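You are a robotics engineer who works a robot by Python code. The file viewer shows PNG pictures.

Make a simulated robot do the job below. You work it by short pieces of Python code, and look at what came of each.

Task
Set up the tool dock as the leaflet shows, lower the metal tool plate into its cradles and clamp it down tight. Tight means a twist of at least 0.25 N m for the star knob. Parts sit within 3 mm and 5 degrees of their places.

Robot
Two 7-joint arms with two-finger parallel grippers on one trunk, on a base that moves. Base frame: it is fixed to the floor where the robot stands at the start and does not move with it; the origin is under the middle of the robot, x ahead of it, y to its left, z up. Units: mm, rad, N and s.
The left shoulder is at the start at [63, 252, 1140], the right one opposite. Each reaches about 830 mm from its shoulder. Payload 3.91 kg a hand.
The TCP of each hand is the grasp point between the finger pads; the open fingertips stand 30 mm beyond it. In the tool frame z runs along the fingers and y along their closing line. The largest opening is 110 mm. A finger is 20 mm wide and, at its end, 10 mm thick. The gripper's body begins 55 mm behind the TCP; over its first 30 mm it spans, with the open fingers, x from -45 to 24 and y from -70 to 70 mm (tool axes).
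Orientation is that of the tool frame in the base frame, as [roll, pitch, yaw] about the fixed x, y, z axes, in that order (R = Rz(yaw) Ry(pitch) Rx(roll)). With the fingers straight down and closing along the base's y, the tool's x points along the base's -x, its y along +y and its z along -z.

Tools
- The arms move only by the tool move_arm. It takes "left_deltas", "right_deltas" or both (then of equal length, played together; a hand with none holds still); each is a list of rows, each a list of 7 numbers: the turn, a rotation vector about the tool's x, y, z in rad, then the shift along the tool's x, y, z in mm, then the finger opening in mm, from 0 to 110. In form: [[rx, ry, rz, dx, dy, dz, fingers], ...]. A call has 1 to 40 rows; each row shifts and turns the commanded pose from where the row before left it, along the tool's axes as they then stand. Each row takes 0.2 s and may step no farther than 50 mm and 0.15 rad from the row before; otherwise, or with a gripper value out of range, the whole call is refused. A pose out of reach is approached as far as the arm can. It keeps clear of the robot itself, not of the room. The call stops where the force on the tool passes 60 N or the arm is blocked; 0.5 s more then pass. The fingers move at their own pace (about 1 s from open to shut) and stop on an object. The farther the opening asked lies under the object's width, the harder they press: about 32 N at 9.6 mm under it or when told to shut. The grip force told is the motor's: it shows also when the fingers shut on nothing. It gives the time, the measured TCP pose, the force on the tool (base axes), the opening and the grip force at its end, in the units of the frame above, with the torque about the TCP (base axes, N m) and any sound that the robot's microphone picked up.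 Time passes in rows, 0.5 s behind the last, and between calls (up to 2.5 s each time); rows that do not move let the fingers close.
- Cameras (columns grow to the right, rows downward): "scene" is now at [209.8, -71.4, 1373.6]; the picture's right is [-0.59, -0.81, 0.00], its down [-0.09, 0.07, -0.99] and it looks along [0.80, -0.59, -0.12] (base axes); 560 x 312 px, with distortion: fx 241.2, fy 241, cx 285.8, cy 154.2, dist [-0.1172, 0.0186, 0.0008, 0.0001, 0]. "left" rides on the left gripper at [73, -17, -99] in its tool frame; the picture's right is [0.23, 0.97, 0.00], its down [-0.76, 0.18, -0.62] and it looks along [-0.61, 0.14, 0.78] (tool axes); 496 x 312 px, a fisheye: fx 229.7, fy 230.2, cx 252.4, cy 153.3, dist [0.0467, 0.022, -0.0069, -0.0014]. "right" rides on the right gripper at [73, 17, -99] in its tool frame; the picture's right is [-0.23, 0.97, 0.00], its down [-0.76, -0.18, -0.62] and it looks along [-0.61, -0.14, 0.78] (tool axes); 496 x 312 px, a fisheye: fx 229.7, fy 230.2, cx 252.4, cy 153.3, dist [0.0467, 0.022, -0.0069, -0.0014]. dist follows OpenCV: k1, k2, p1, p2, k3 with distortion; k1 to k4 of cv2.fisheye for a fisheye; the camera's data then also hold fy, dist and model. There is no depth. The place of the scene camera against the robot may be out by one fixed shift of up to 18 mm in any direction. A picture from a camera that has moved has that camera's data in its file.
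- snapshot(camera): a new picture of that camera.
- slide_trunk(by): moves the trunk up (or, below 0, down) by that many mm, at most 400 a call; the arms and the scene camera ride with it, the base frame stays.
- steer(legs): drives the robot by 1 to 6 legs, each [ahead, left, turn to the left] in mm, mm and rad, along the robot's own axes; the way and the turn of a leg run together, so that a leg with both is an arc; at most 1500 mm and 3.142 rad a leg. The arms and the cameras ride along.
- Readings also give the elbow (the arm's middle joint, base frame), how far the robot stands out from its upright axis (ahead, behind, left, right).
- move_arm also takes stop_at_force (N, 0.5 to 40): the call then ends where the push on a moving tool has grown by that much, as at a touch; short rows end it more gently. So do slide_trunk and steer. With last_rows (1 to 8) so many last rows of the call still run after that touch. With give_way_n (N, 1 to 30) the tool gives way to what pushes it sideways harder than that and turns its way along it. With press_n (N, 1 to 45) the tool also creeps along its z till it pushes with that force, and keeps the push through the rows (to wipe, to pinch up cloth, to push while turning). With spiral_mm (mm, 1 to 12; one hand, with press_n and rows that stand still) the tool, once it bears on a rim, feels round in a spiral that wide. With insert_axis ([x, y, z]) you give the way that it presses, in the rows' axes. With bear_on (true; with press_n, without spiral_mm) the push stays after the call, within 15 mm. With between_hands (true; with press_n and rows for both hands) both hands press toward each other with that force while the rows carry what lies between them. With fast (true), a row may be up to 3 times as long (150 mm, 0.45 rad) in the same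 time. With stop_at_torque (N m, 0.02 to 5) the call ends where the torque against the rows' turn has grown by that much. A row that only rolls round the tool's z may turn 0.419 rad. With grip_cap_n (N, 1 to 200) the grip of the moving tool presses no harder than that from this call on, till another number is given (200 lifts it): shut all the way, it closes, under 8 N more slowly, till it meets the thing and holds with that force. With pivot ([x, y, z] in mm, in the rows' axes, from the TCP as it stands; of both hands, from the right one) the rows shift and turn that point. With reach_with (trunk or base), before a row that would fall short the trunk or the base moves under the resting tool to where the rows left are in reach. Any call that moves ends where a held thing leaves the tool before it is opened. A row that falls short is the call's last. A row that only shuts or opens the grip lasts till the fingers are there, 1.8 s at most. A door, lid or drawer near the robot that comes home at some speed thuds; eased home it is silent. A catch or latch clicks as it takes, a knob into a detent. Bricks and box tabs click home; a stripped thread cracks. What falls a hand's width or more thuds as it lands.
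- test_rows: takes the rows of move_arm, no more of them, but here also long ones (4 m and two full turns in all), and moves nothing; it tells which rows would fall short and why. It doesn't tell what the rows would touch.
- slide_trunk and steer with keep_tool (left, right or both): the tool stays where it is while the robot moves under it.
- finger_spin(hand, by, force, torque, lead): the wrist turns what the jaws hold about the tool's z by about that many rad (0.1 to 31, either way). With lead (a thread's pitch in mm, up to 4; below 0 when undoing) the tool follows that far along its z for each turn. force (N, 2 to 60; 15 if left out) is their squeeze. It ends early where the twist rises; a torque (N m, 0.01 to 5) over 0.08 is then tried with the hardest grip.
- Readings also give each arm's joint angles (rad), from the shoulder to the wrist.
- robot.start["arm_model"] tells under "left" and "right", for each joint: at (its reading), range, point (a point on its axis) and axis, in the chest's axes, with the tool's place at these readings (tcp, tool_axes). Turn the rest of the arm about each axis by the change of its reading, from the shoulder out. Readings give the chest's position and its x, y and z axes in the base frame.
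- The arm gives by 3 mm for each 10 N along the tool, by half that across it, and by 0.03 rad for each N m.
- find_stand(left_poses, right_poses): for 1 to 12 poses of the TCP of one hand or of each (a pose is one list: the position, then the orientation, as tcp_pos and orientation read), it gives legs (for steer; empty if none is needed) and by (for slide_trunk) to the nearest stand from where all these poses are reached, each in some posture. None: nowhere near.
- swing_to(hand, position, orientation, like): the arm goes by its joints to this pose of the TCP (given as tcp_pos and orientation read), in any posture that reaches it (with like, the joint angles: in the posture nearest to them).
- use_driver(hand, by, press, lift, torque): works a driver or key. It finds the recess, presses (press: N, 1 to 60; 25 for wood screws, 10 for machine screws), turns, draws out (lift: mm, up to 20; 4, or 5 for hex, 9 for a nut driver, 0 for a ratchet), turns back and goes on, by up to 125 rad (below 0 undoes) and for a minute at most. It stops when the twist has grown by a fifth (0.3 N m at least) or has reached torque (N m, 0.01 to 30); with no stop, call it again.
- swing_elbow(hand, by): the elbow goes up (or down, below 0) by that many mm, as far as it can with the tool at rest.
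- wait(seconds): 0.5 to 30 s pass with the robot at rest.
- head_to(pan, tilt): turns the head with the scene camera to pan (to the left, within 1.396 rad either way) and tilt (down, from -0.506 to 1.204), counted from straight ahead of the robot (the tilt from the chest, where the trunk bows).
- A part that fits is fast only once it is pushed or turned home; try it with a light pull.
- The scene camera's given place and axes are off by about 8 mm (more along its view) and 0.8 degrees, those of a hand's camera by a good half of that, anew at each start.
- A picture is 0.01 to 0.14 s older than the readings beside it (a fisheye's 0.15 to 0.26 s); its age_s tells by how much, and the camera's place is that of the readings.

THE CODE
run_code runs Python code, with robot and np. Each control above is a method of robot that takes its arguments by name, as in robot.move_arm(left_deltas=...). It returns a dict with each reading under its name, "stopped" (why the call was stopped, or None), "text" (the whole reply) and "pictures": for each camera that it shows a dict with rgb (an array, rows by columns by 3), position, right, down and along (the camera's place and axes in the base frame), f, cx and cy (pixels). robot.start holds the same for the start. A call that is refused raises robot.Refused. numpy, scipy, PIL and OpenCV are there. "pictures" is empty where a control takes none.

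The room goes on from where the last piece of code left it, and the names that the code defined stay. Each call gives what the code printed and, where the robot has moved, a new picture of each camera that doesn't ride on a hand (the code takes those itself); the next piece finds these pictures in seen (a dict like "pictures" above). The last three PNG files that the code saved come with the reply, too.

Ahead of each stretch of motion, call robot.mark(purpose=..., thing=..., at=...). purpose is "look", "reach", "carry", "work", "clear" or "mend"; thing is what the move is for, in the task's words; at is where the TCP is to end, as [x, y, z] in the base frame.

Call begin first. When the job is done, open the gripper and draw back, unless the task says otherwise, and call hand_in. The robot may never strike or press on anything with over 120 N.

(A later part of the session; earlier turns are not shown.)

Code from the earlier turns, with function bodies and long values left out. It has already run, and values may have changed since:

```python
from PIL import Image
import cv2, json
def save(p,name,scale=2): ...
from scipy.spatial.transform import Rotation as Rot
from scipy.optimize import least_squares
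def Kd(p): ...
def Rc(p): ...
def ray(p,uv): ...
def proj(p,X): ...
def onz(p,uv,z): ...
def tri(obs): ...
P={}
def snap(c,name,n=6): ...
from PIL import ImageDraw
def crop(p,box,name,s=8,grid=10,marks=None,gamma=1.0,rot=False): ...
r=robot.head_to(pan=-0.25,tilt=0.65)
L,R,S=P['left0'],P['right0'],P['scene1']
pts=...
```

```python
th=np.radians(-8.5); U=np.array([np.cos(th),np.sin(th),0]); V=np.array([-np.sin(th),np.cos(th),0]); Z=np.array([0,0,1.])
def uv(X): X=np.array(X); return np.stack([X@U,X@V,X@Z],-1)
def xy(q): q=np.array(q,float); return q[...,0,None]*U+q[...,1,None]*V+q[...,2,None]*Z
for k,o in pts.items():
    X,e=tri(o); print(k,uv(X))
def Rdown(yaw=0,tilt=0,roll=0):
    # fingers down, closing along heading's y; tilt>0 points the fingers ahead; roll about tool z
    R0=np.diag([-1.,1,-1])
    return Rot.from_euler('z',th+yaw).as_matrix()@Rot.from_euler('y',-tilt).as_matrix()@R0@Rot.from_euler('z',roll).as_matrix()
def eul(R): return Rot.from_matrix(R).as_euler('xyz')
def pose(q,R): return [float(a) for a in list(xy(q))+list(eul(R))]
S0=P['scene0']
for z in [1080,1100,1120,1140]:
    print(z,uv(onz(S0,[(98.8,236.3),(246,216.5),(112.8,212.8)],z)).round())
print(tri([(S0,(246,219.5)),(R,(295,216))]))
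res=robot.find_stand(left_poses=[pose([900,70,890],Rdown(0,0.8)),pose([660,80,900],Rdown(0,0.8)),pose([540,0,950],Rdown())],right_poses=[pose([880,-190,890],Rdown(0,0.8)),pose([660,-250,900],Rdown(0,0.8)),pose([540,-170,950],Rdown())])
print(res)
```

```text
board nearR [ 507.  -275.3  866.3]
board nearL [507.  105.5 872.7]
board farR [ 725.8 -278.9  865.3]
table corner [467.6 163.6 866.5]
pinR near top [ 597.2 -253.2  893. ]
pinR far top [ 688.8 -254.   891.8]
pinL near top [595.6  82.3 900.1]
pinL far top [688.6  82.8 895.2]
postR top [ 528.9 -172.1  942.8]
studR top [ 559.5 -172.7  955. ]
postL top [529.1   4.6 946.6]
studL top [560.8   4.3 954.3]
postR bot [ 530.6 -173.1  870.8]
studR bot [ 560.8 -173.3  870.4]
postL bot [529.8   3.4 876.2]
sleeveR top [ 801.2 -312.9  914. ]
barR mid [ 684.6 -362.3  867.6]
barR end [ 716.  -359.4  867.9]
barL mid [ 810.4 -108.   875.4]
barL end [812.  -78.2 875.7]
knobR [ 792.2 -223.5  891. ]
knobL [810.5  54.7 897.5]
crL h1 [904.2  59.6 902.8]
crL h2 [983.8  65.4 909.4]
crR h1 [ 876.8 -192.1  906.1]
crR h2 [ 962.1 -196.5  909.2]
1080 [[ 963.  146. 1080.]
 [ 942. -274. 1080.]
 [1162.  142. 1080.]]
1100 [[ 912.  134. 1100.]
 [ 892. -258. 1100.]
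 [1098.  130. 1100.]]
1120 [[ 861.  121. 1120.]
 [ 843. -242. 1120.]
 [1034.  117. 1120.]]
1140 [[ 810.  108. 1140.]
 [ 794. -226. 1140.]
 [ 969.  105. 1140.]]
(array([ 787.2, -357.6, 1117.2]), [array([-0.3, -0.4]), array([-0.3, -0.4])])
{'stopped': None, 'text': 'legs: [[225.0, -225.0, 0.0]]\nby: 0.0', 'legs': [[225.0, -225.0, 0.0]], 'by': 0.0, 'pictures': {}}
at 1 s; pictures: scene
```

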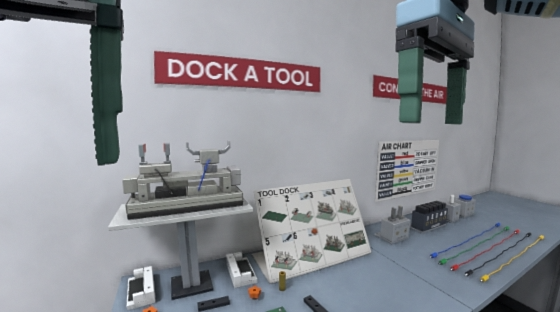

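```python
AM=robot.start['arm_model']
st=dict(robot.start)
def fk_chest(h,q):
    m=AM[h]; Rm=np.eye(3); t=np.zeros(3); pts=[]; axs=[]
    for i in range(7):
        p=np.array(m['point'][i]); a=np.array(m['axis'][i]); a=a/np.linalg.norm(a)
        pts.append(Rm@p+t); axs.append(Rm@a)
        Ri=Rot.from_rotvec(a*(q[i]-m['at'][i])).as_matrix()
        t=Rm@(p-Ri@p)+t; Rm=Rm@Ri
    return Rm@np.array(m['tcp'])+t, Rm@np.array(m['tool_axes']).T, np.array(pts), np.array(axs)
def chest(s): return np.array(s['chest position']),np.array(s['chest axes']).T
def fk(h,q,ch):
    p,Rm,pts,ax=fk_chest(h,q); c,C=ch
    return C@p+c,C@Rm,pts@C.T+c,ax@C.T
for h in ['left','right']:
    p,Rm,pts_,ax=fk(h,st[h+'_joint angles'],chest(st)); print(p,Rm.round(2),pts_,sep='\n')
def ik(h,p,Rt,ch,q0,w=0.02):
    lo,hi=np.array(AM[h]['range']).T; lo=lo+0.03; hi=hi-0.03
    q0=np.clip(q0,lo+1e-3,hi-1e-3)
    def f(q):
        a,B,_,_=fk(h,q,ch)
        return np.r_[(a-p)/100,Rot.from_matrix(B@Rt.T).as_rotvec()*2,w*(q-q0)]
    s=least_squares(f,q0,bounds=(lo,hi),max_nfev=100)
    e=f(s.x); return s.x,np.linalg.norm(e[:3])*100,np.linalg.norm(e[3:6])/2
def chest_at(u,v,z=1148.3,bow=0.4615,ahead=45.9,head=th):
    C=Rot.from_euler('z',head).as_matrix()@Rot.from_euler('y',bow).as_matrix()
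    return xy([u,v,z])+ahead*np.array([np.cos(head),np.sin(head),0]),C
rng=np.random.default_rng(0)
def iks(h,p,Rt,ch,n=14):
    lo,hi=np.array(AM[h]['range']).T; out=[]
    for i in range(n):
        q,e,er=ik(h,p,Rt,ch,lo+(hi-lo)*(0.15+0.7*rng.random(7)),w=0.003)
        if e<2 and er<0.02: out.append(q)
    return out
np.set_printoptions(precision=2,suppress=True,linewidth=180)
ch=chest_at(200,-85)
for name,h,q,Rt in [('camtop','right',[900,-200,890],Rdown(0,0.75,np.pi)),('camback','right',[560,-173,950],Rdown(0,0,0)),('camfar','right',[560,-173,950],Rdown(0,0,np.pi))]:
    print(name)
    for s in iks(h,xy(q),Rt,ch): print(s,uv(fk(h,s,ch)[2][3]).round())
```

```text
[ 365.5    7.2 1365.9]
[[-1.  0. -0.]
 [ 0.  1.  0.]
 [ 0.  0. -1.]]
[[  63.3  182.6 1139.4]
 [  63.3  252.6 1139.4]
 [ 123.8  262.8 1218.2]
 [ 265.7  257.  1405.2]
 [ 308.7  187.2 1467.2]
 [ 365.7    6.9 1555.9]
 [ 365.7    6.9 1500.9]]
[ 330.9 -371.2 1389.5]
[[-1.  0.  0.]
 [ 0.  1. -0.]
 [-0. -0. -1.]]
[[  63.3 -181.4 1139.4]
 [  63.3 -251.4 1139.4]
 [  56.8 -306.2 1222.5]
 [  68.7 -424.3 1425.2]
 [ 148.2 -419.5 1490.4]
 [ 330.8 -371.2 1579.6]
 [ 330.9 -371.2 1524.6]]
camtop
[ 2.08  0.34 -2.    1.36 -2.25  0.89  1.42] [ 587. -421. 1142.]
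[ 1.4   0.24 -0.86  1.36 -2.83  1.31  0.77] [ 540. -394.  961.]
[ 1.15 -0.23 -0.12  1.36 -0.25 -1.33 -2.97] [ 492. -256.  909.]
[ 1.4   0.24 -0.86  1.36 -2.83  1.31  0.77] [ 540. -394.  961.]
[ 1.4   0.24 -0.86  1.36 -2.83  1.31  0.77] [ 540. -394.  961.]
[ 1.49  0.3  -1.03  1.36  0.41 -1.27 -2.26] [ 550. -412.  984.]
[ 1.49  0.3  -1.02  1.36  0.41 -1.27 -2.27] [ 550. -411.  983.]
[ 1.14 -0.37  0.06  1.36  2.76  1.28  0.02] [ 483. -218.  917.]
[ 1.74  0.39 -1.44  1.36 -2.5   1.13  1.13] [ 571. -434. 1050.]
[ 1.91  0.38 -1.72  1.36 -2.37  1.02  1.27] [ 581. -434. 1096.]
camback
[ 2.01  0.54 -1.54  2.22 -1.58  1.6  -1.46] [ 565. -482. 1133.]
[ 1.61  0.46 -1.14  2.22  1.39 -1.98  1.65] [ 552. -459. 1023.]
[ 1.61  0.46 -1.14  2.22  1.39 -1.98  1.65] [ 552. -459. 1023.]
[ 2.34  0.5  -1.88  2.22  1.69 -1.29  1.67] [ 558. -470. 1223.]
[ 1.74  0.5  -1.28  2.22 -1.68  1.84 -1.47] [ 559. -471. 1061.]
[ 1.61  0.46 -1.14  2.22  1.39 -1.98  1.65] [ 552. -459. 1023.]
[ 1.64  0.47 -1.17  2.22  1.41 -1.95  1.65] [ 554. -462. 1031.]
camfar
[ 1.92  0.53 -1.46  2.22 -1.61  1.67  1.68] [ 564. -480. 1110.]
[ 2.28  0.51 -1.82  2.22 -1.47  1.34  1.67] [ 561. -474. 1208.]
[ 1.99  0.54 -1.52  2.22  1.55 -1.61 -1.46] [ 565. -481. 1127.]
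[ 2.41  0.48 -1.95  2.22 -1.42  1.22  1.66] [ 555. -464. 1242.]
at 1 s; pictures: none, as the robot has not moved
```

```python
ch=chest_at(200,-85)
Rt=Rdown(0,0.7,np.pi)
for q in [[720,105,1050],[915,62,900],[630,-253,900]]:
    print(q)
    ss=iks('left',xy(q),Rt,ch,16)
    for s in sorted(ss,key=lambda s:s[0]): print(s,uv(fk('left',s,ch)[2][3]).round())
```

```text
[720, 105, 1050]
[-0.23  2.54  0.73  2.2  -1.93  0.9   1.66] [ 464.  340. 1344.]
[-0.23  2.54  0.73  2.2  -1.93  0.9   1.66] [ 464.  340. 1344.]
[ 1.47  0.59 -0.71  2.2  -2.43  1.96  0.97] [ 519.  336. 1006.]
[ 1.92  0.82 -1.25  2.2  -2.18  1.63  1.27] [ 511.  391. 1120.]
[ 1.97  0.83 -1.31  2.2  -2.16  1.6   1.29] [ 509.  394. 1132.]
[ 2.22  0.85 -1.6   2.2   1.05 -1.44 -1.75] [ 501.  398. 1184.]
[ 2.65  0.77 -2.1   2.2   1.15 -1.15 -1.6 ] [ 482.  379. 1277.]
[915, 62, 900]
[ 1.23 -0.3   0.08  1.29  2.83  1.35  0.  ] [506.  72. 930.]
[ 1.24 -0.37  0.19  1.29  2.75  1.32 -0.08] [504.  52. 937.]
[ 1.39  0.22 -0.71  1.29 -2.82  1.34  0.61] [541. 221. 961.]
[ 1.47  0.29 -0.87  1.29 -2.71  1.3   0.71] [549. 240. 981.]
[ 1.65  0.39 -1.22  1.29 -2.5   1.19  0.9 ] [ 563.  268. 1030.]
[ 1.79  0.42 -1.46  1.29  0.77 -1.1  -2.12] [ 571.  276. 1067.]
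[ 1.84  0.43 -1.55  1.29 -2.32  1.06  1.07] [ 574.  277. 1081.]
[ 2.28  0.26 -2.33  1.29 -1.93  0.66  1.39] [ 586.  233. 1198.]
[630, -253, 900]
[ 1.13 -0.37 -1.16  1.57 -0.19 -1.9  -2.01] [459.  21. 911.]
[ 1.13 -0.37 -1.16  1.57 -0.18 -1.9  -2.01] [459.  21. 911.]
[ 1.41 -0.29 -1.37  1.57  0.2  -1.9  -1.7 ] [519.  44. 963.]
[ 1.41 -0.29 -1.38  1.57  0.21 -1.9  -1.69] [520.  44. 964.]
[ 1.46 -0.28 -1.41  1.57  0.27 -1.88 -1.64] [529.  47. 975.]
[ 1.49 -0.27 -1.44  1.57 -2.83  1.88  1.53] [534.  48. 983.]
[ 1.49 -0.27 -1.44  1.57 -2.83  1.88  1.53] [534.  48. 983.]
[ 1.71 -0.26 -1.61  1.57  0.57 -1.78 -1.4 ] [ 561.   51. 1039.]
[ 1.8  -0.27 -1.68  1.57 -2.47  1.72  1.82] [ 568.   49. 1065.]
[ 1.85 -0.28 -1.72  1.57  0.73 -1.69 -1.28] [ 570.   47. 1079.]
[ 1.96 -0.3  -1.8   1.57 -2.3   1.61  1.94] [ 572.   42. 1110.]
[ 2.02 -0.31 -1.85  1.57 -2.24  1.56  1.99] [ 572.   37. 1128.]
at 1 s; pictures: none, as the robot has not moved
```

```python
def upd(r,show=True):
    global st
    for k,v in r.items():
        if k not in('pictures',): st[k]=v
    if show:
        print('t',r.get('time_s'),'stopped:',r.get('stopped'))
        known=('time_s','left_','right_','trunk travel','robot x','stands out','chest ','head pan')
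        for l in r['text'].split('\n'):
            if not l.startswith(known): print('  >>',l)
        for h in ['left','right']:
            if h+'_tcp_pos' in r:
                print(' ',h,'uvz',uv(r[h+'_tcp_pos']).round(1),'F',uv(r[h+'_ft_force']).round(1),'T',uv(r[h+'_torque']).round(2),'gap',r[h+'_finger_gap'],'grip',r[h+'_gripper_force'],'q',np.array(r[h+'_joint angles']).round(2))
    return r
R0=Rot.from_euler('z',-th).as_matrix()@Rdown(0,0.7,np.pi)
tp=[520,190,1060]
robot.mark(purpose='reach',thing='left cradle',at=tp)
r=upd(robot.swing_to(hand='left',position=tp,orientation=[float(a) for a in eul(R0)],like=[2.2,0.85,-1.6,2.2,-2.09,1.44,1.39]))
robot.mark(purpose='look',thing='tool dock parts on the bench',at=tp)
r=upd(robot.head_to(pan=-0.2,tilt=0.85)); print(r['text'])
save(snap('scene','scene2'),'a.png',3); save(snap('left','left2'),'b.png',3)
```

```text
t 5.7 stopped: None
  left uvz [ 486.1  266.3 1058.9] F [0.1 0.2 0.4] T [ 0.    0.   -0.03] gap 109.7 grip 0.1 q [ 2.22  0.85 -1.56  2.19 -2.06  1.46  1.37]
  right uvz [ 381.  -319.1 1389.3] F [-0.2 -0.3 -0.4] T [ 0.01  0.02 -0.02] gap 109.9 grip 0.0 q [ 0.54  2.56  0.41  1.39 -0.55  2.02 -2.88]
t 7.2 stopped: None
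  left uvz [ 486.2  265.9 1059.2] F [ 0.3 -0.6 -0.3] T [-0.    0.03 -0.01] gap 109.7 grip 0.0 q [ 2.22  0.85 -1.56  2.19 -2.06  1.46  1.37]
  right uvz [ 381.1 -319.3 1389.2] F [0.4 0.1 0.3] T [ 0.06 -0.    0.01] gap 109.9 grip 0.0 q [ 0.54  2.56  0.41  1.39 -0.55  2.02 -2.88]
time_s: 7.2
left_tcp_pos: [520.2, 191.1, 1059.2]
left_orientation: [3.137, -0.699, 0.001]
left_ft_force: [0.2, -0.6, -0.3]
left_torque: [0.0, 0.03, -0.01]
left_finger_gap: 109.7
left_gripper_force: 0.0
left_joint angles: [2.225, 0.852, -1.559, 2.192, -2.063, 1.464, 1.367]
left_elbow: [299.2, 482.4, 1182.4]
right_tcp_pos: [329.7, -372.1, 1389.2]
right_orientation: [-3.14, 0.0, 3.141]
right_ft_force: [0.4, 0.0, 0.3]
right_torque: [0.06, -0.01, 0.01]
right_finger_gap: 109.9
right_gripper_force: 0.0
right_joint angles: [0.543, 2.564, 0.408, 1.389, -0.548, 2.018, -2.885]
right_elbow: [69.3, -423.4, 1425.7]
trunk travel left (down, up): [-404.0, 111.0]
robot x, y, heading: [-0.5, 1.7, -0.006]
stands out: [547.0, 290.0, 547.0, 499.0]
chest position: [46.0, 1.0, 1146.0]
chest axes: [[0.8936, 0.0, -0.4488], [0.0, 1.0, 0.0], [0.4488, 0.0, 0.8936]]
head pan, tilt: [-0.201, 0.85]
at 7 s; pictures: scene, a.png, b.png
```

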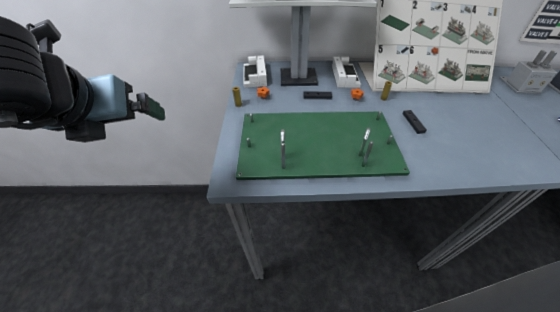

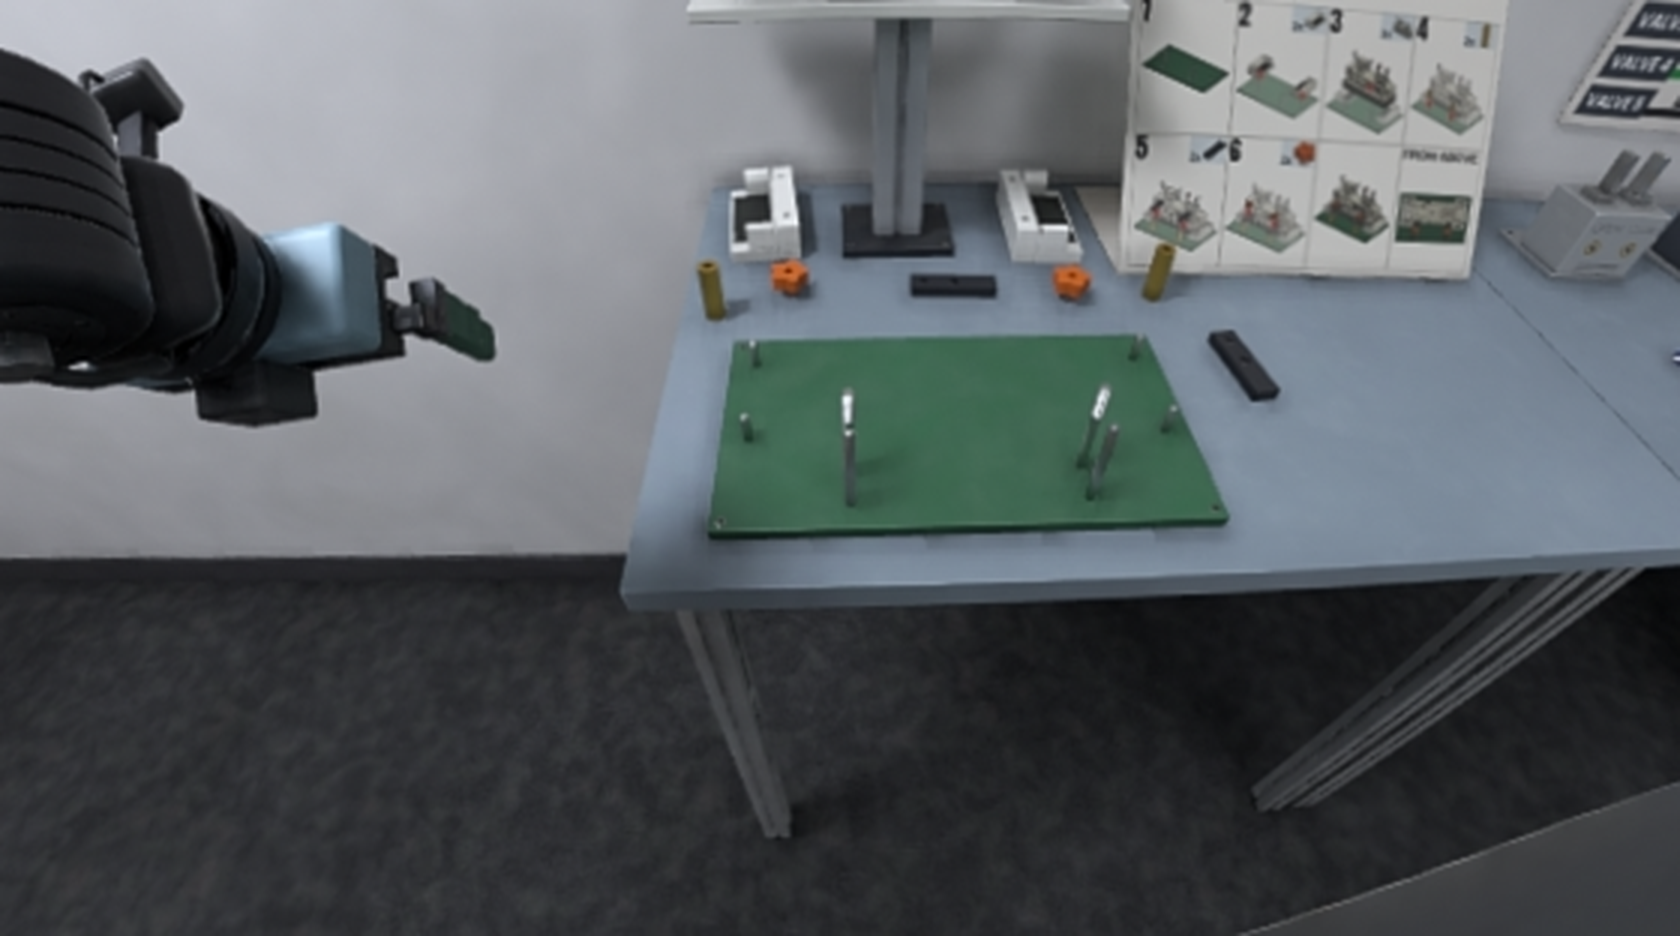

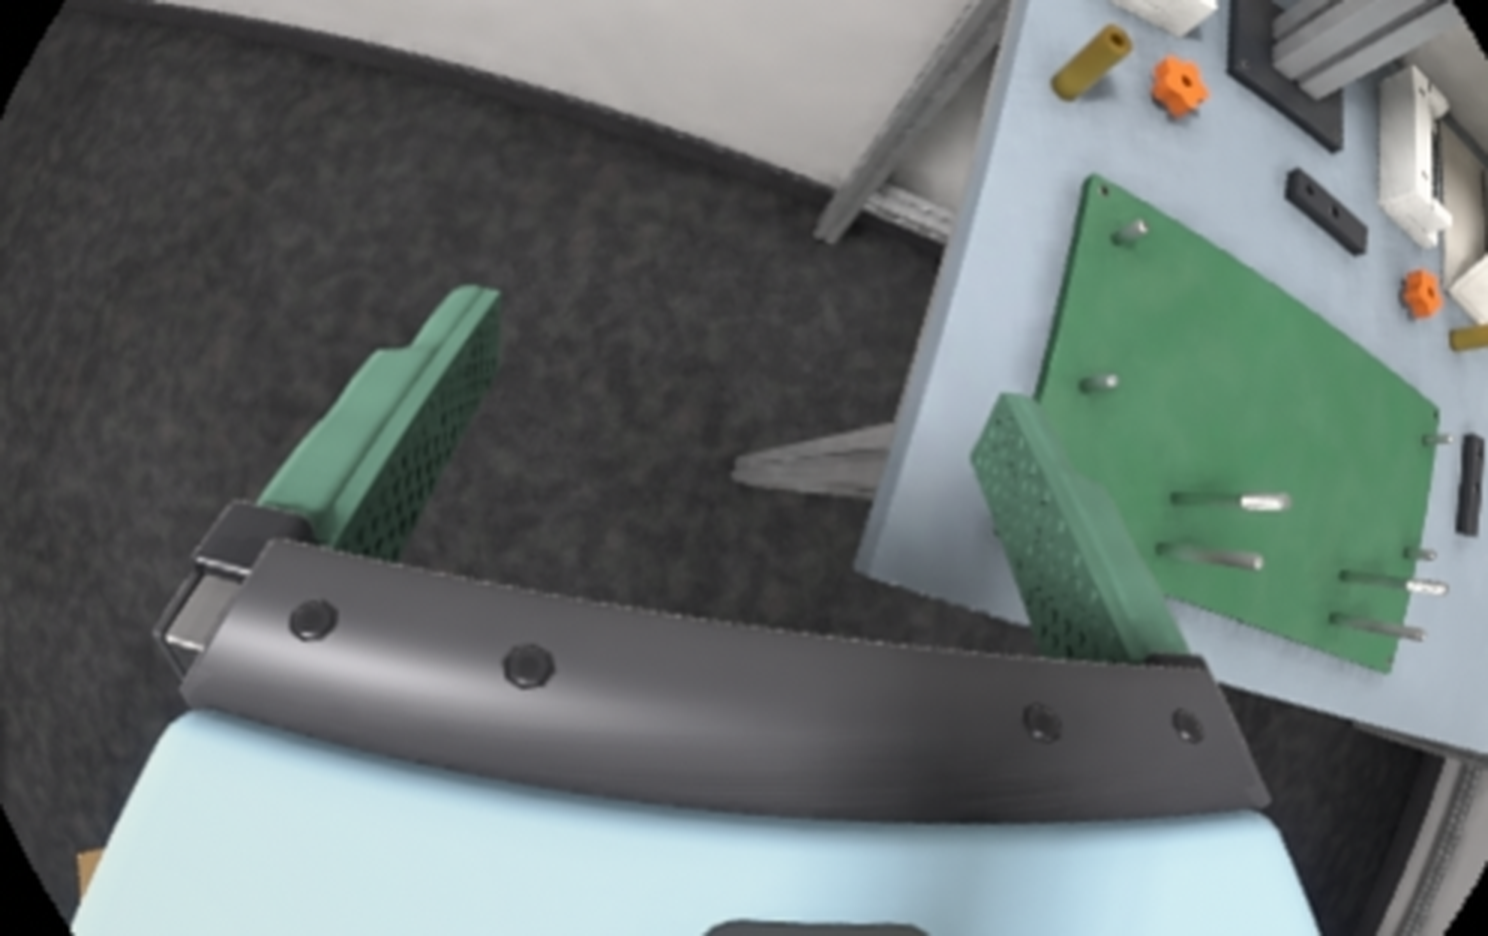

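```python
S2=P['scene2']; L2=P['left2']
print(S2['position'],L2['position'])
print('legs',uv(onz(S2,[(259,279),(422,269),(436,268)],0)))
print('leg from left',uv(onz(L2,[(245,156),(275,79)],0)))
def tool(h,s=None):
    s=s or st
    return np.array(s[h+'_tcp_pos']),Rot.from_euler('xyz',s[h+'_orientation']).as_matrix()
p,Rm=tool('left')
mk=[p+Rm@np.array(a) for a in [(73,-17,-99),(0,0,0),(0,-55,30),(0,55,30),(0,0,-55),(0,0,-135),(0,0,-190),(-45,0,-85),(-70,0,-110)]]
print(proj(S2,mk))
crop(S2,(0,0,200,160),'a.png',7,10,marks=proj(S2,mk),gamma=0.6)
crop(S2,(370,0,510,100),'b.png',10,0)
crop(S2,(225,45,440,185),'c.png',7,10)
```

```text
[ 208.6  -19.3 1287.5] [ 512.7  206.7 1184. ]
legs [[ 515.62  129.77    0.  ]
 [ 499.17 -719.41    0.  ]
 [ 495.16 -799.66    0.  ]]
leg from left [[521.91 149.03   0.  ]
 [974.02 128.56   0.  ]]
[[ 46.05  53.23]
 [110.79 123.41]
 [ 89.67 131.37]
 [153.44 121.04]
 [ 87.47 117.15]
 [ 37.06 103.58]
 [-23.09  87.6 ]
 [ 75.17 149.74]
 [ 62.2  171.28]]
at 7 s; pictures: a.png, b.png, c.png
```

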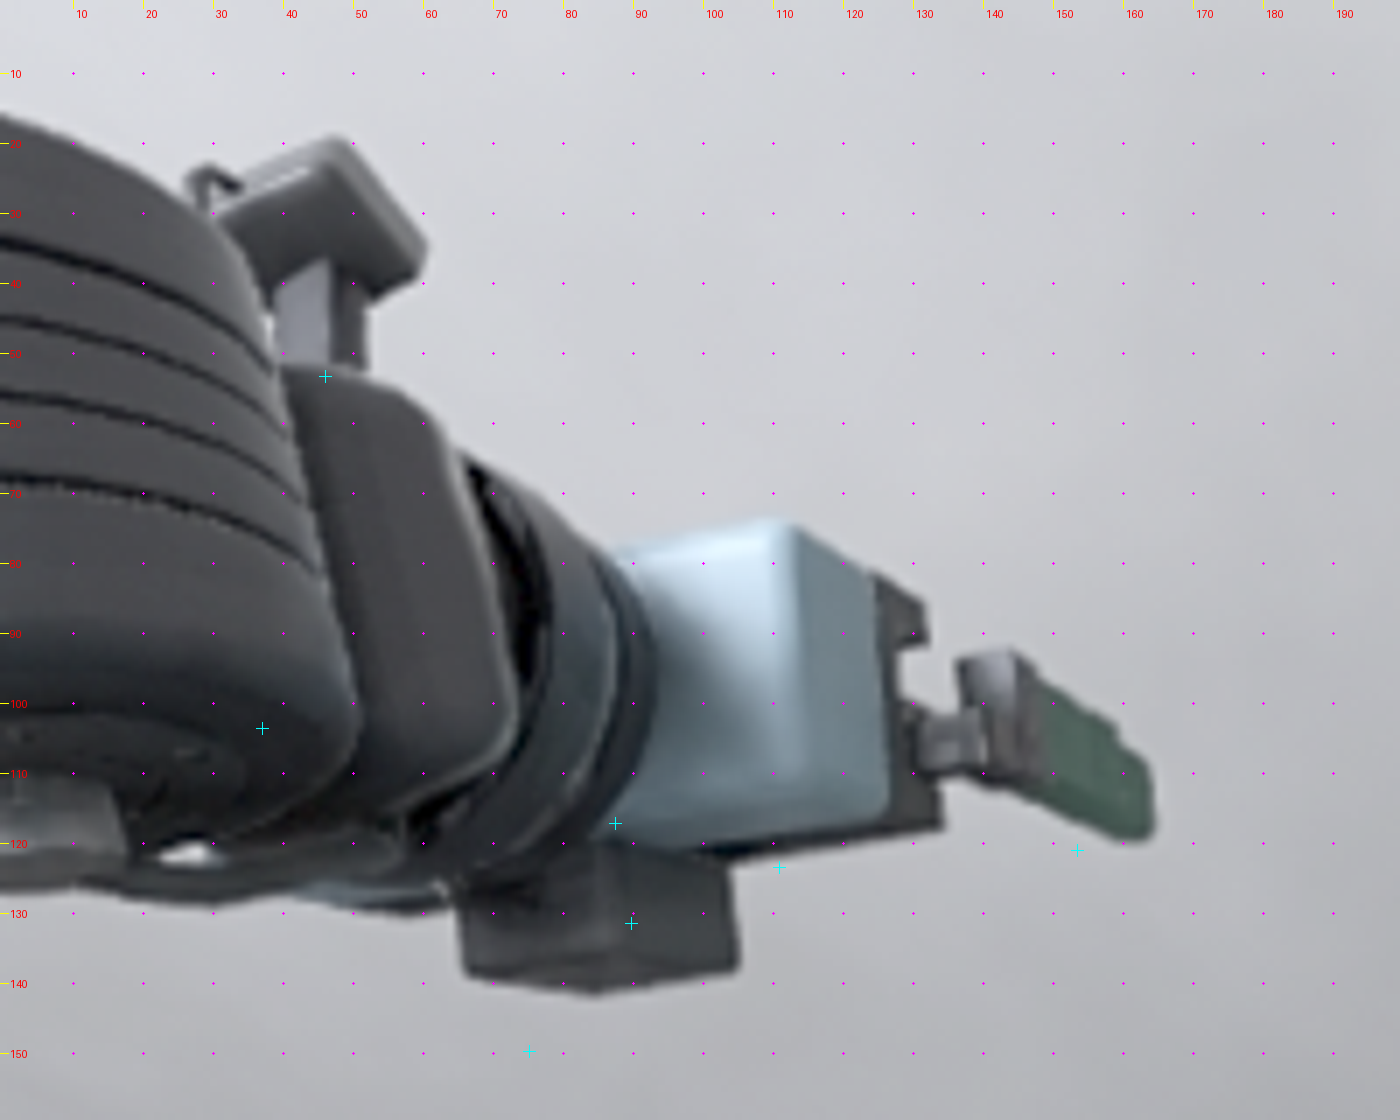

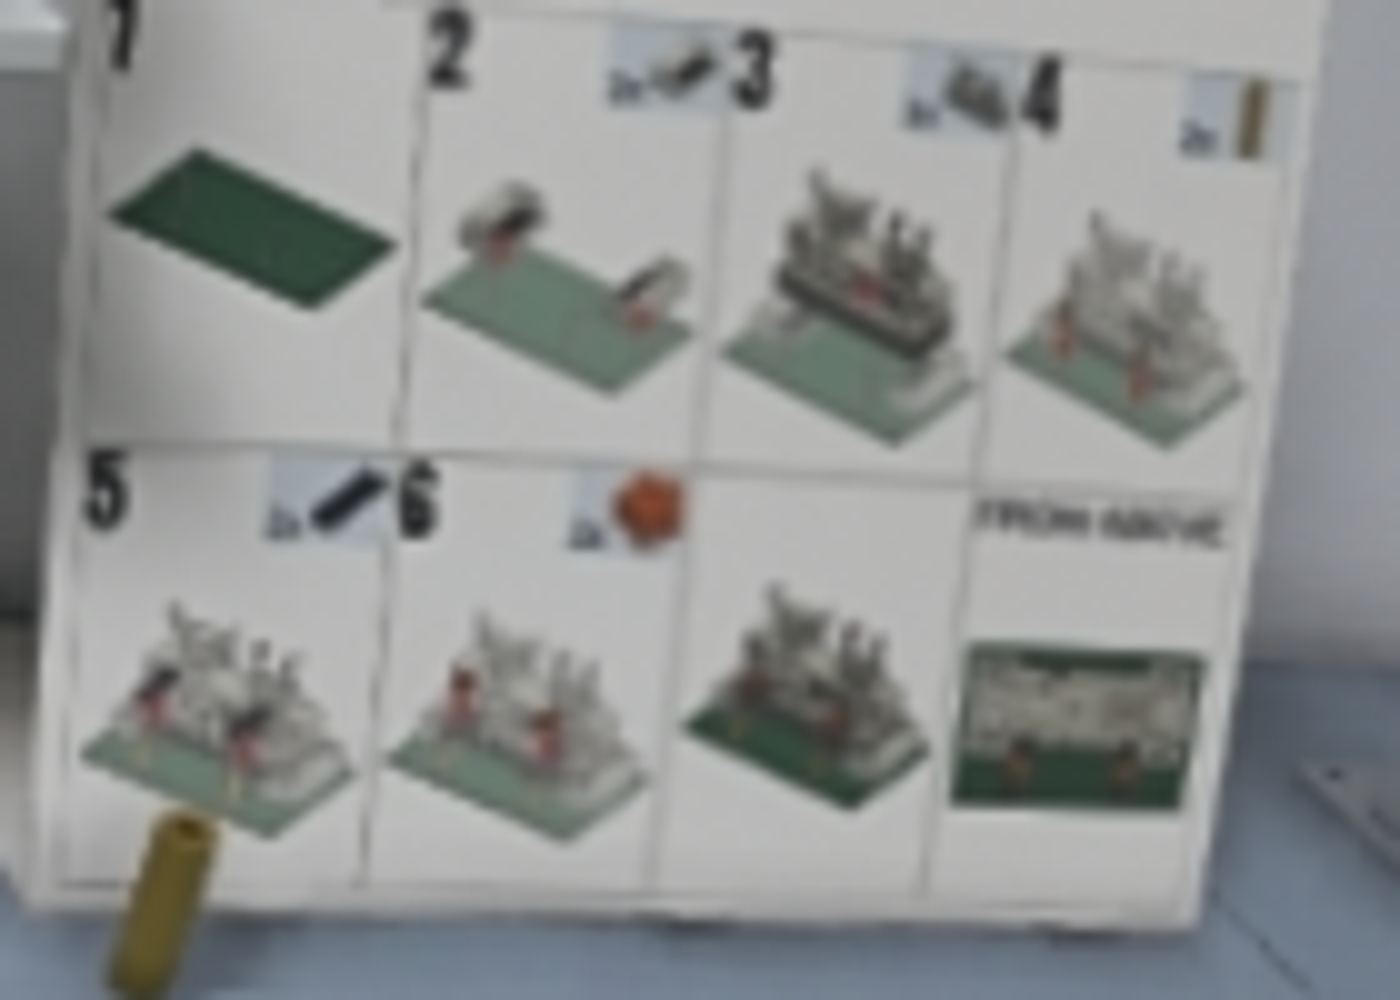

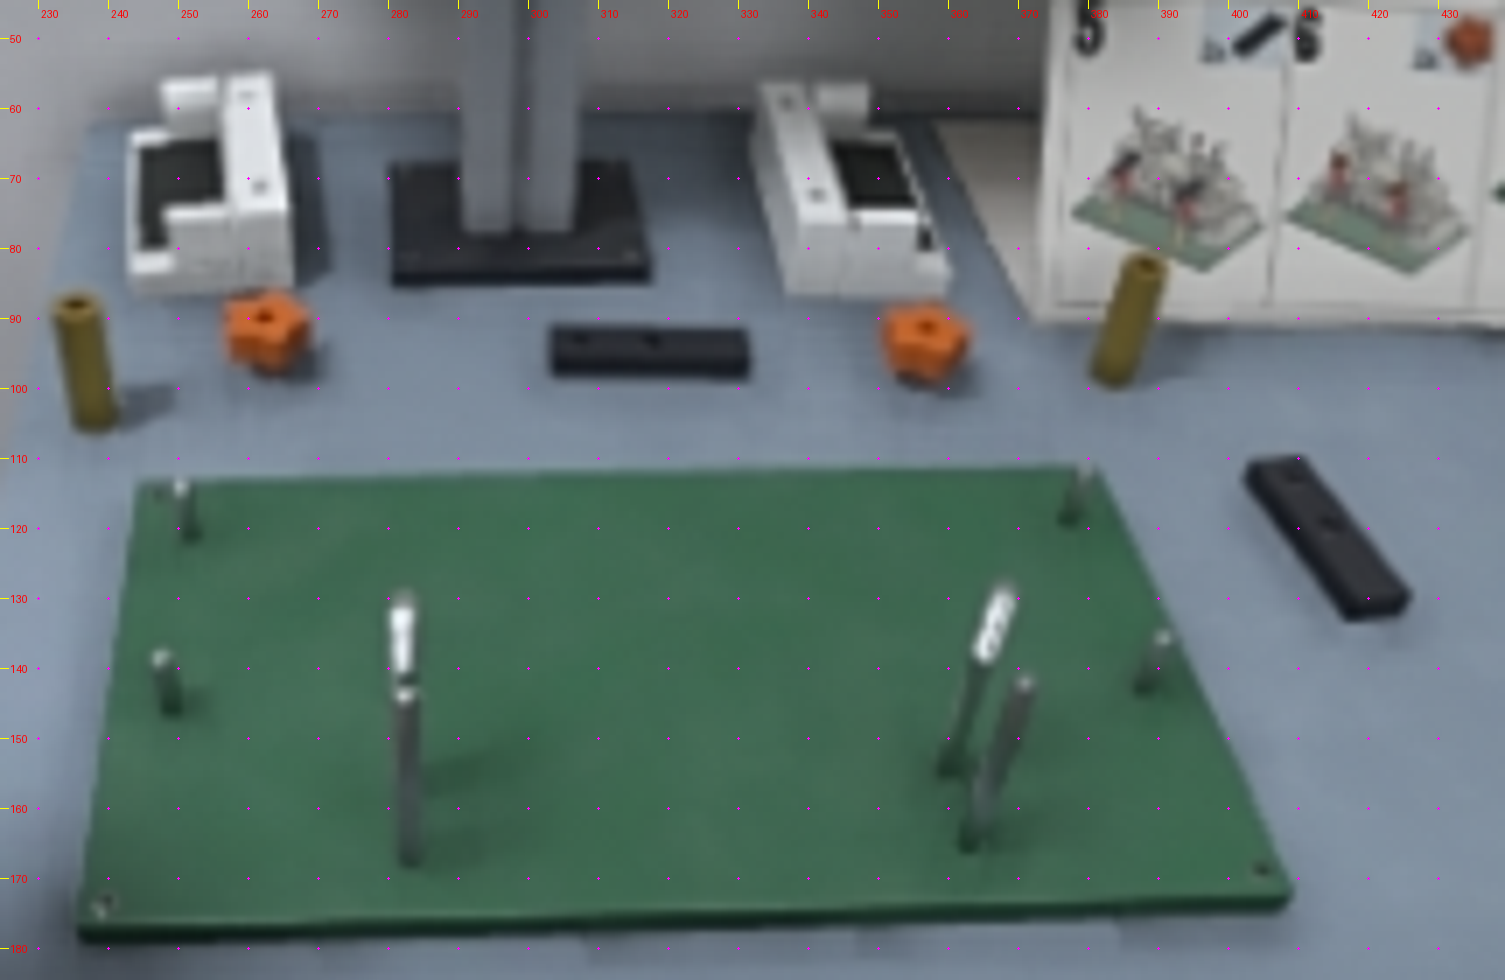

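```python
for nm,p in [('L',L),('R',R)]:
    for z in [50,250]:
        print(nm,z,[tuple(onz(p,(x,1),z)[:2].round()) for x in range(220,460,30)])
for ub,vb in [(150,-85),(175,-85),(200,-85)]:
    ch=chest_at(ub,vb)
    for h,q,Rt,q0 in [('left',[925,62,900],Rdown(0,0.7,np.pi),[1.84,0.43,-1.55,1.29,-2.32,1.06,1.07]),('left',[925,-85,1200],Rdown(0,0,np.pi),[2.2,0.43,-1.55,1.29,-2.,1.06,1.07]),('left',[925,-65,1260],Rdown(0,0,np.pi),[2.2,0.43,-1.55,1.29,-2.,1.06,1.07]),('left',[810,55,890],Rdown(0,0,0),[1.84,0.43,-1.55,1.29,-2.32,1.06,-1.5])]:
        s,e,er=ik(h,xy(q),Rt,ch,np.array(q0),w=0.003); print(ub,q,s,round(e,1),round(er,3))
```

```text
L 50 [(np.float64(365.0), np.float64(-183.0)), (np.float64(331.0), np.float64(-17.0)), (np.float64(289.0), np.float64(147.0)), (np.float64(240.0), np.float64(313.0)), (np.float64(181.0), np.float64(483.0)), (np.float64(110.0), np.float64(662.0)), (np.float64(26.0), np.float64(855.0)), (np.float64(-76.0), np.float64(1068.0))]
L 250 [(np.float64(355.0), np.float64(-158.0)), (np.float64(325.0), np.float64(-16.0)), (np.float64(290.0), np.float64(125.0)), (np.float64(247.0), np.float64(267.0)), (np.float64(197.0), np.float64(413.0)), (np.float64(136.0), np.float64(567.0)), (np.float64(64.0), np.float64(733.0)), (np.float64(-24.0), np.float64(916.0))]
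R 50 [(np.float64(248.0), np.float64(-543.0)), (np.float64(291.0), np.float64(-376.0)), (np.float64(327.0), np.float64(-208.0)), (np.float64(356.0), np.float64(-35.0)), (np.float64(379.0), np.float64(147.0)), (np.float64(395.0), np.float64(342.0)), (np.float64(405.0), np.float64(556.0)), (np.float64(407.0), np.float64(796.0))]
R 250 [(np.float64(249.0), np.float64(-517.0)), (np.float64(286.0), np.float64(-373.0)), (np.float64(317.0), np.float64(-229.0)), (np.float64(342.0), np.float64(-79.0)), (np.float64(362.0), np.float64(77.0)), (np.float64(376.0), np.float64(245.0)), (np.float64(384.0), np.float64(429.0)), (np.float64(386.0), np.float64(636.0))]
150 [925, 62, 900] [ 1.85  0.24 -1.51  0.87 -2.21  0.93  0.82] 0.0 0.0
150 [925, -85, 1200] [ 2.38 -0.23 -1.48  0.19 -1.55  1.52  0.44] 80.6 0.382
150 [925, -65, 1260] [ 2.46 -0.2  -1.5   0.19 -1.51  1.56  0.41] 88.9 0.422
150 [810, 55, 890] [ 1.86  0.21 -1.39  0.83 -1.79  1.57 -2.53] 0.0 0.0
175 [925, 62, 900] [ 1.85  0.33 -1.53  1.07 -2.26  0.99  0.94] 0.0 0.0
175 [925, -85, 1200] [ 2.39 -0.24 -1.51  0.19 -1.51  1.58  0.45] 68.9 0.327
175 [925, -65, 1260] [ 2.47 -0.21 -1.47  0.19 -1.53  1.63  0.42] 77.6 0.368
175 [810, 55, 890] [ 1.86  0.3  -1.42  1.04 -1.76  1.57 -2.41] 0.0 0.0
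200 [925, 62, 900] [ 1.85  0.4  -1.55  1.23 -2.31  1.04  1.03] 0.0 0.0
200 [925, -85, 1200] [ 2.41 -0.25 -1.55  0.19 -1.46  1.64  0.46] 57.4 0.272
200 [925, -65, 1260] [ 2.49 -0.21 -1.51  0.19 -1.48  1.69  0.44] 66.5 0.313
200 [810, 55, 890] [ 1.86  0.37 -1.45  1.21 -1.74  1.56 -2.31] 0.0 0.0
at 7 s; pictures: none, as the robot has not moved
```

```python
r=upd(robot.head_to(pan=-0.1,tilt=1.2),False); print(r['head pan, tilt'])
S3=snap('scene','scene3'); print(S3['position'],S3['along'])
crop(S3,(0,0,560,312),'a.png',3,20,gamma=0.6)
```

```text
[-0.098, 1.201]
[ 179.5   -6.5 1258.7] [ 0.36 -0.04 -0.93]
at 8 s; pictures: scene, a.png
```

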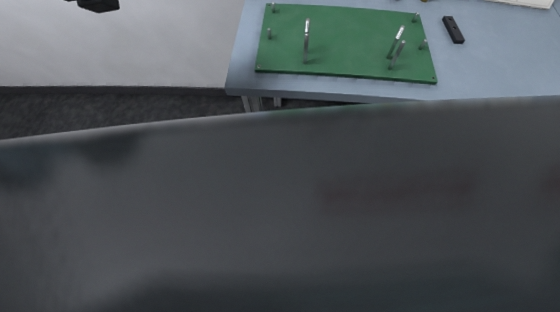

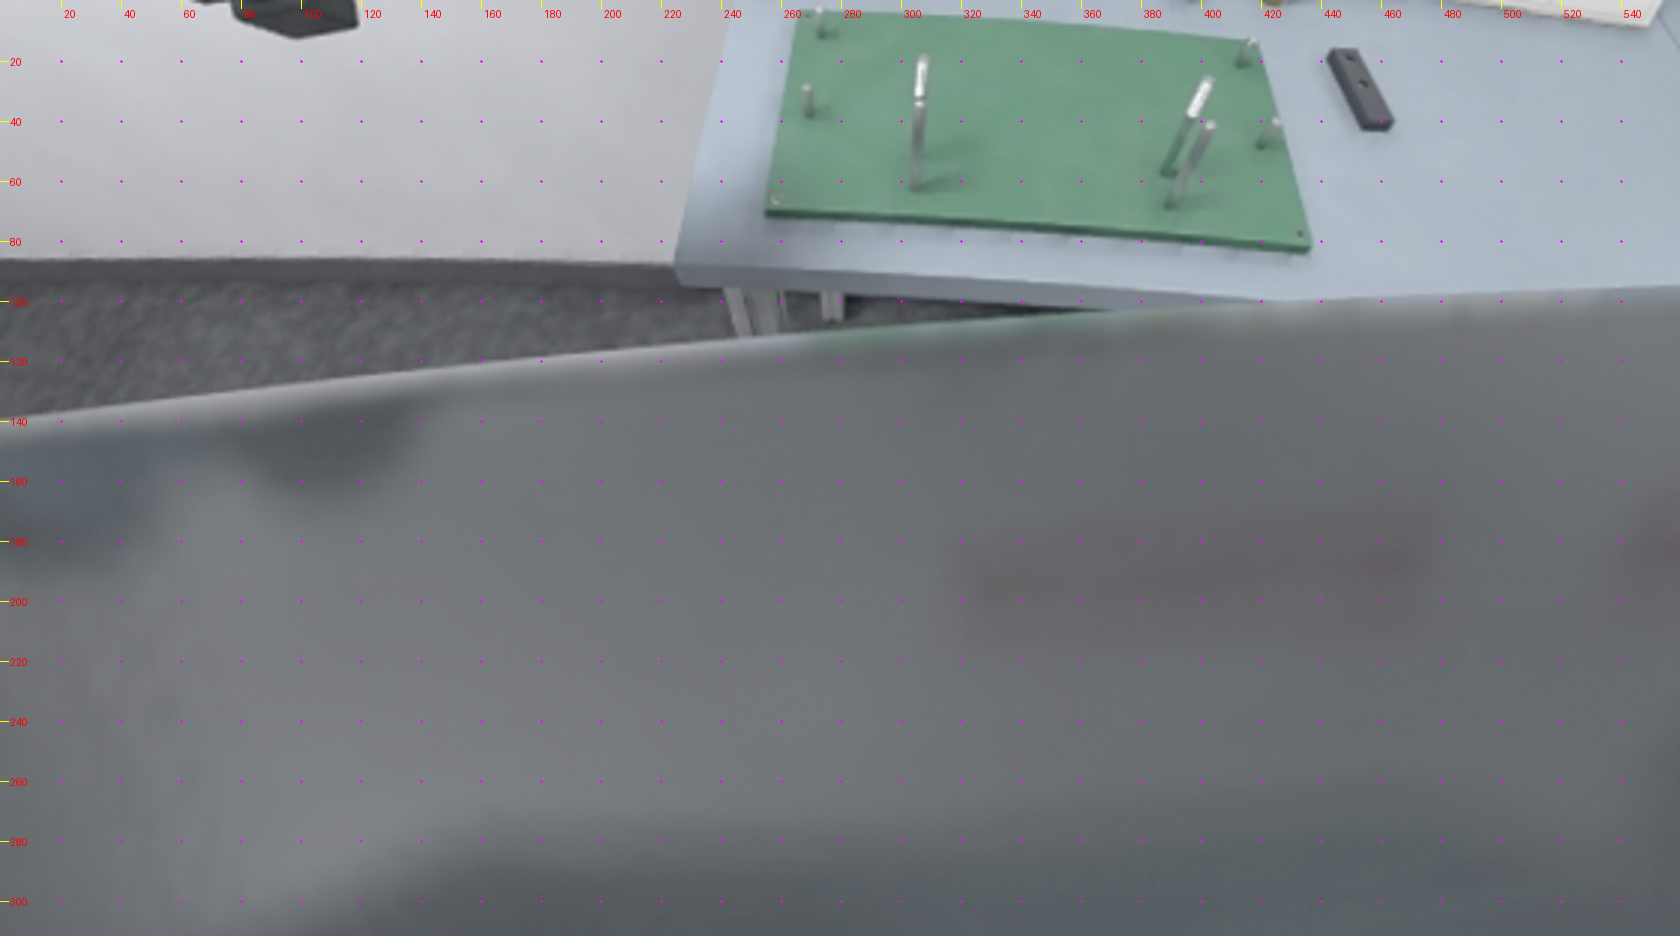

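```python
robot.mark(purpose='reach',thing='left cradle',at=[float(a) for a in xy([695,100,1060])])
r=upd(robot.head_to(pan=-0.15,tilt=0.55),False)
save(snap('scene','scene4'),'a.png',3)
r=upd(robot.steer(legs=[[168,-104,float(th+0.006)]]))
b=r['robot x, y, heading']; print(b,uv([b[0],b[1],0]),r['stands out'])
save(snap('scene','scene5'),'a.png',3); save(snap('left','left5'),'b.png',3); save(snap('right','right5'),'c.png',3)
```

```text
t 11.8 stopped: None
  left uvz [ 693.2  102.9 1059. ] F [ 0.3 -0.3  0.8] T [ 0.03  0.08 -0.02] gap 109.7 grip 0.1 q [ 2.22  0.85 -1.56  2.19 -2.06  1.47  1.37]
  right uvz [ 506.7 -460.8 1390.6] F [ 0.3 -0.5  0.4] T [-0.    0.03  0.01] gap 109.9 grip 0.1 q [ 0.54  2.56  0.41  1.39 -0.55  2.02 -2.88]
[155.6, -118.1, -0.147] [171.35 -93.8    0.  ] [548.0, 290.0, 546.0, 500.0]
at 12 s; pictures: scene, a.png, b.png, c.png
```

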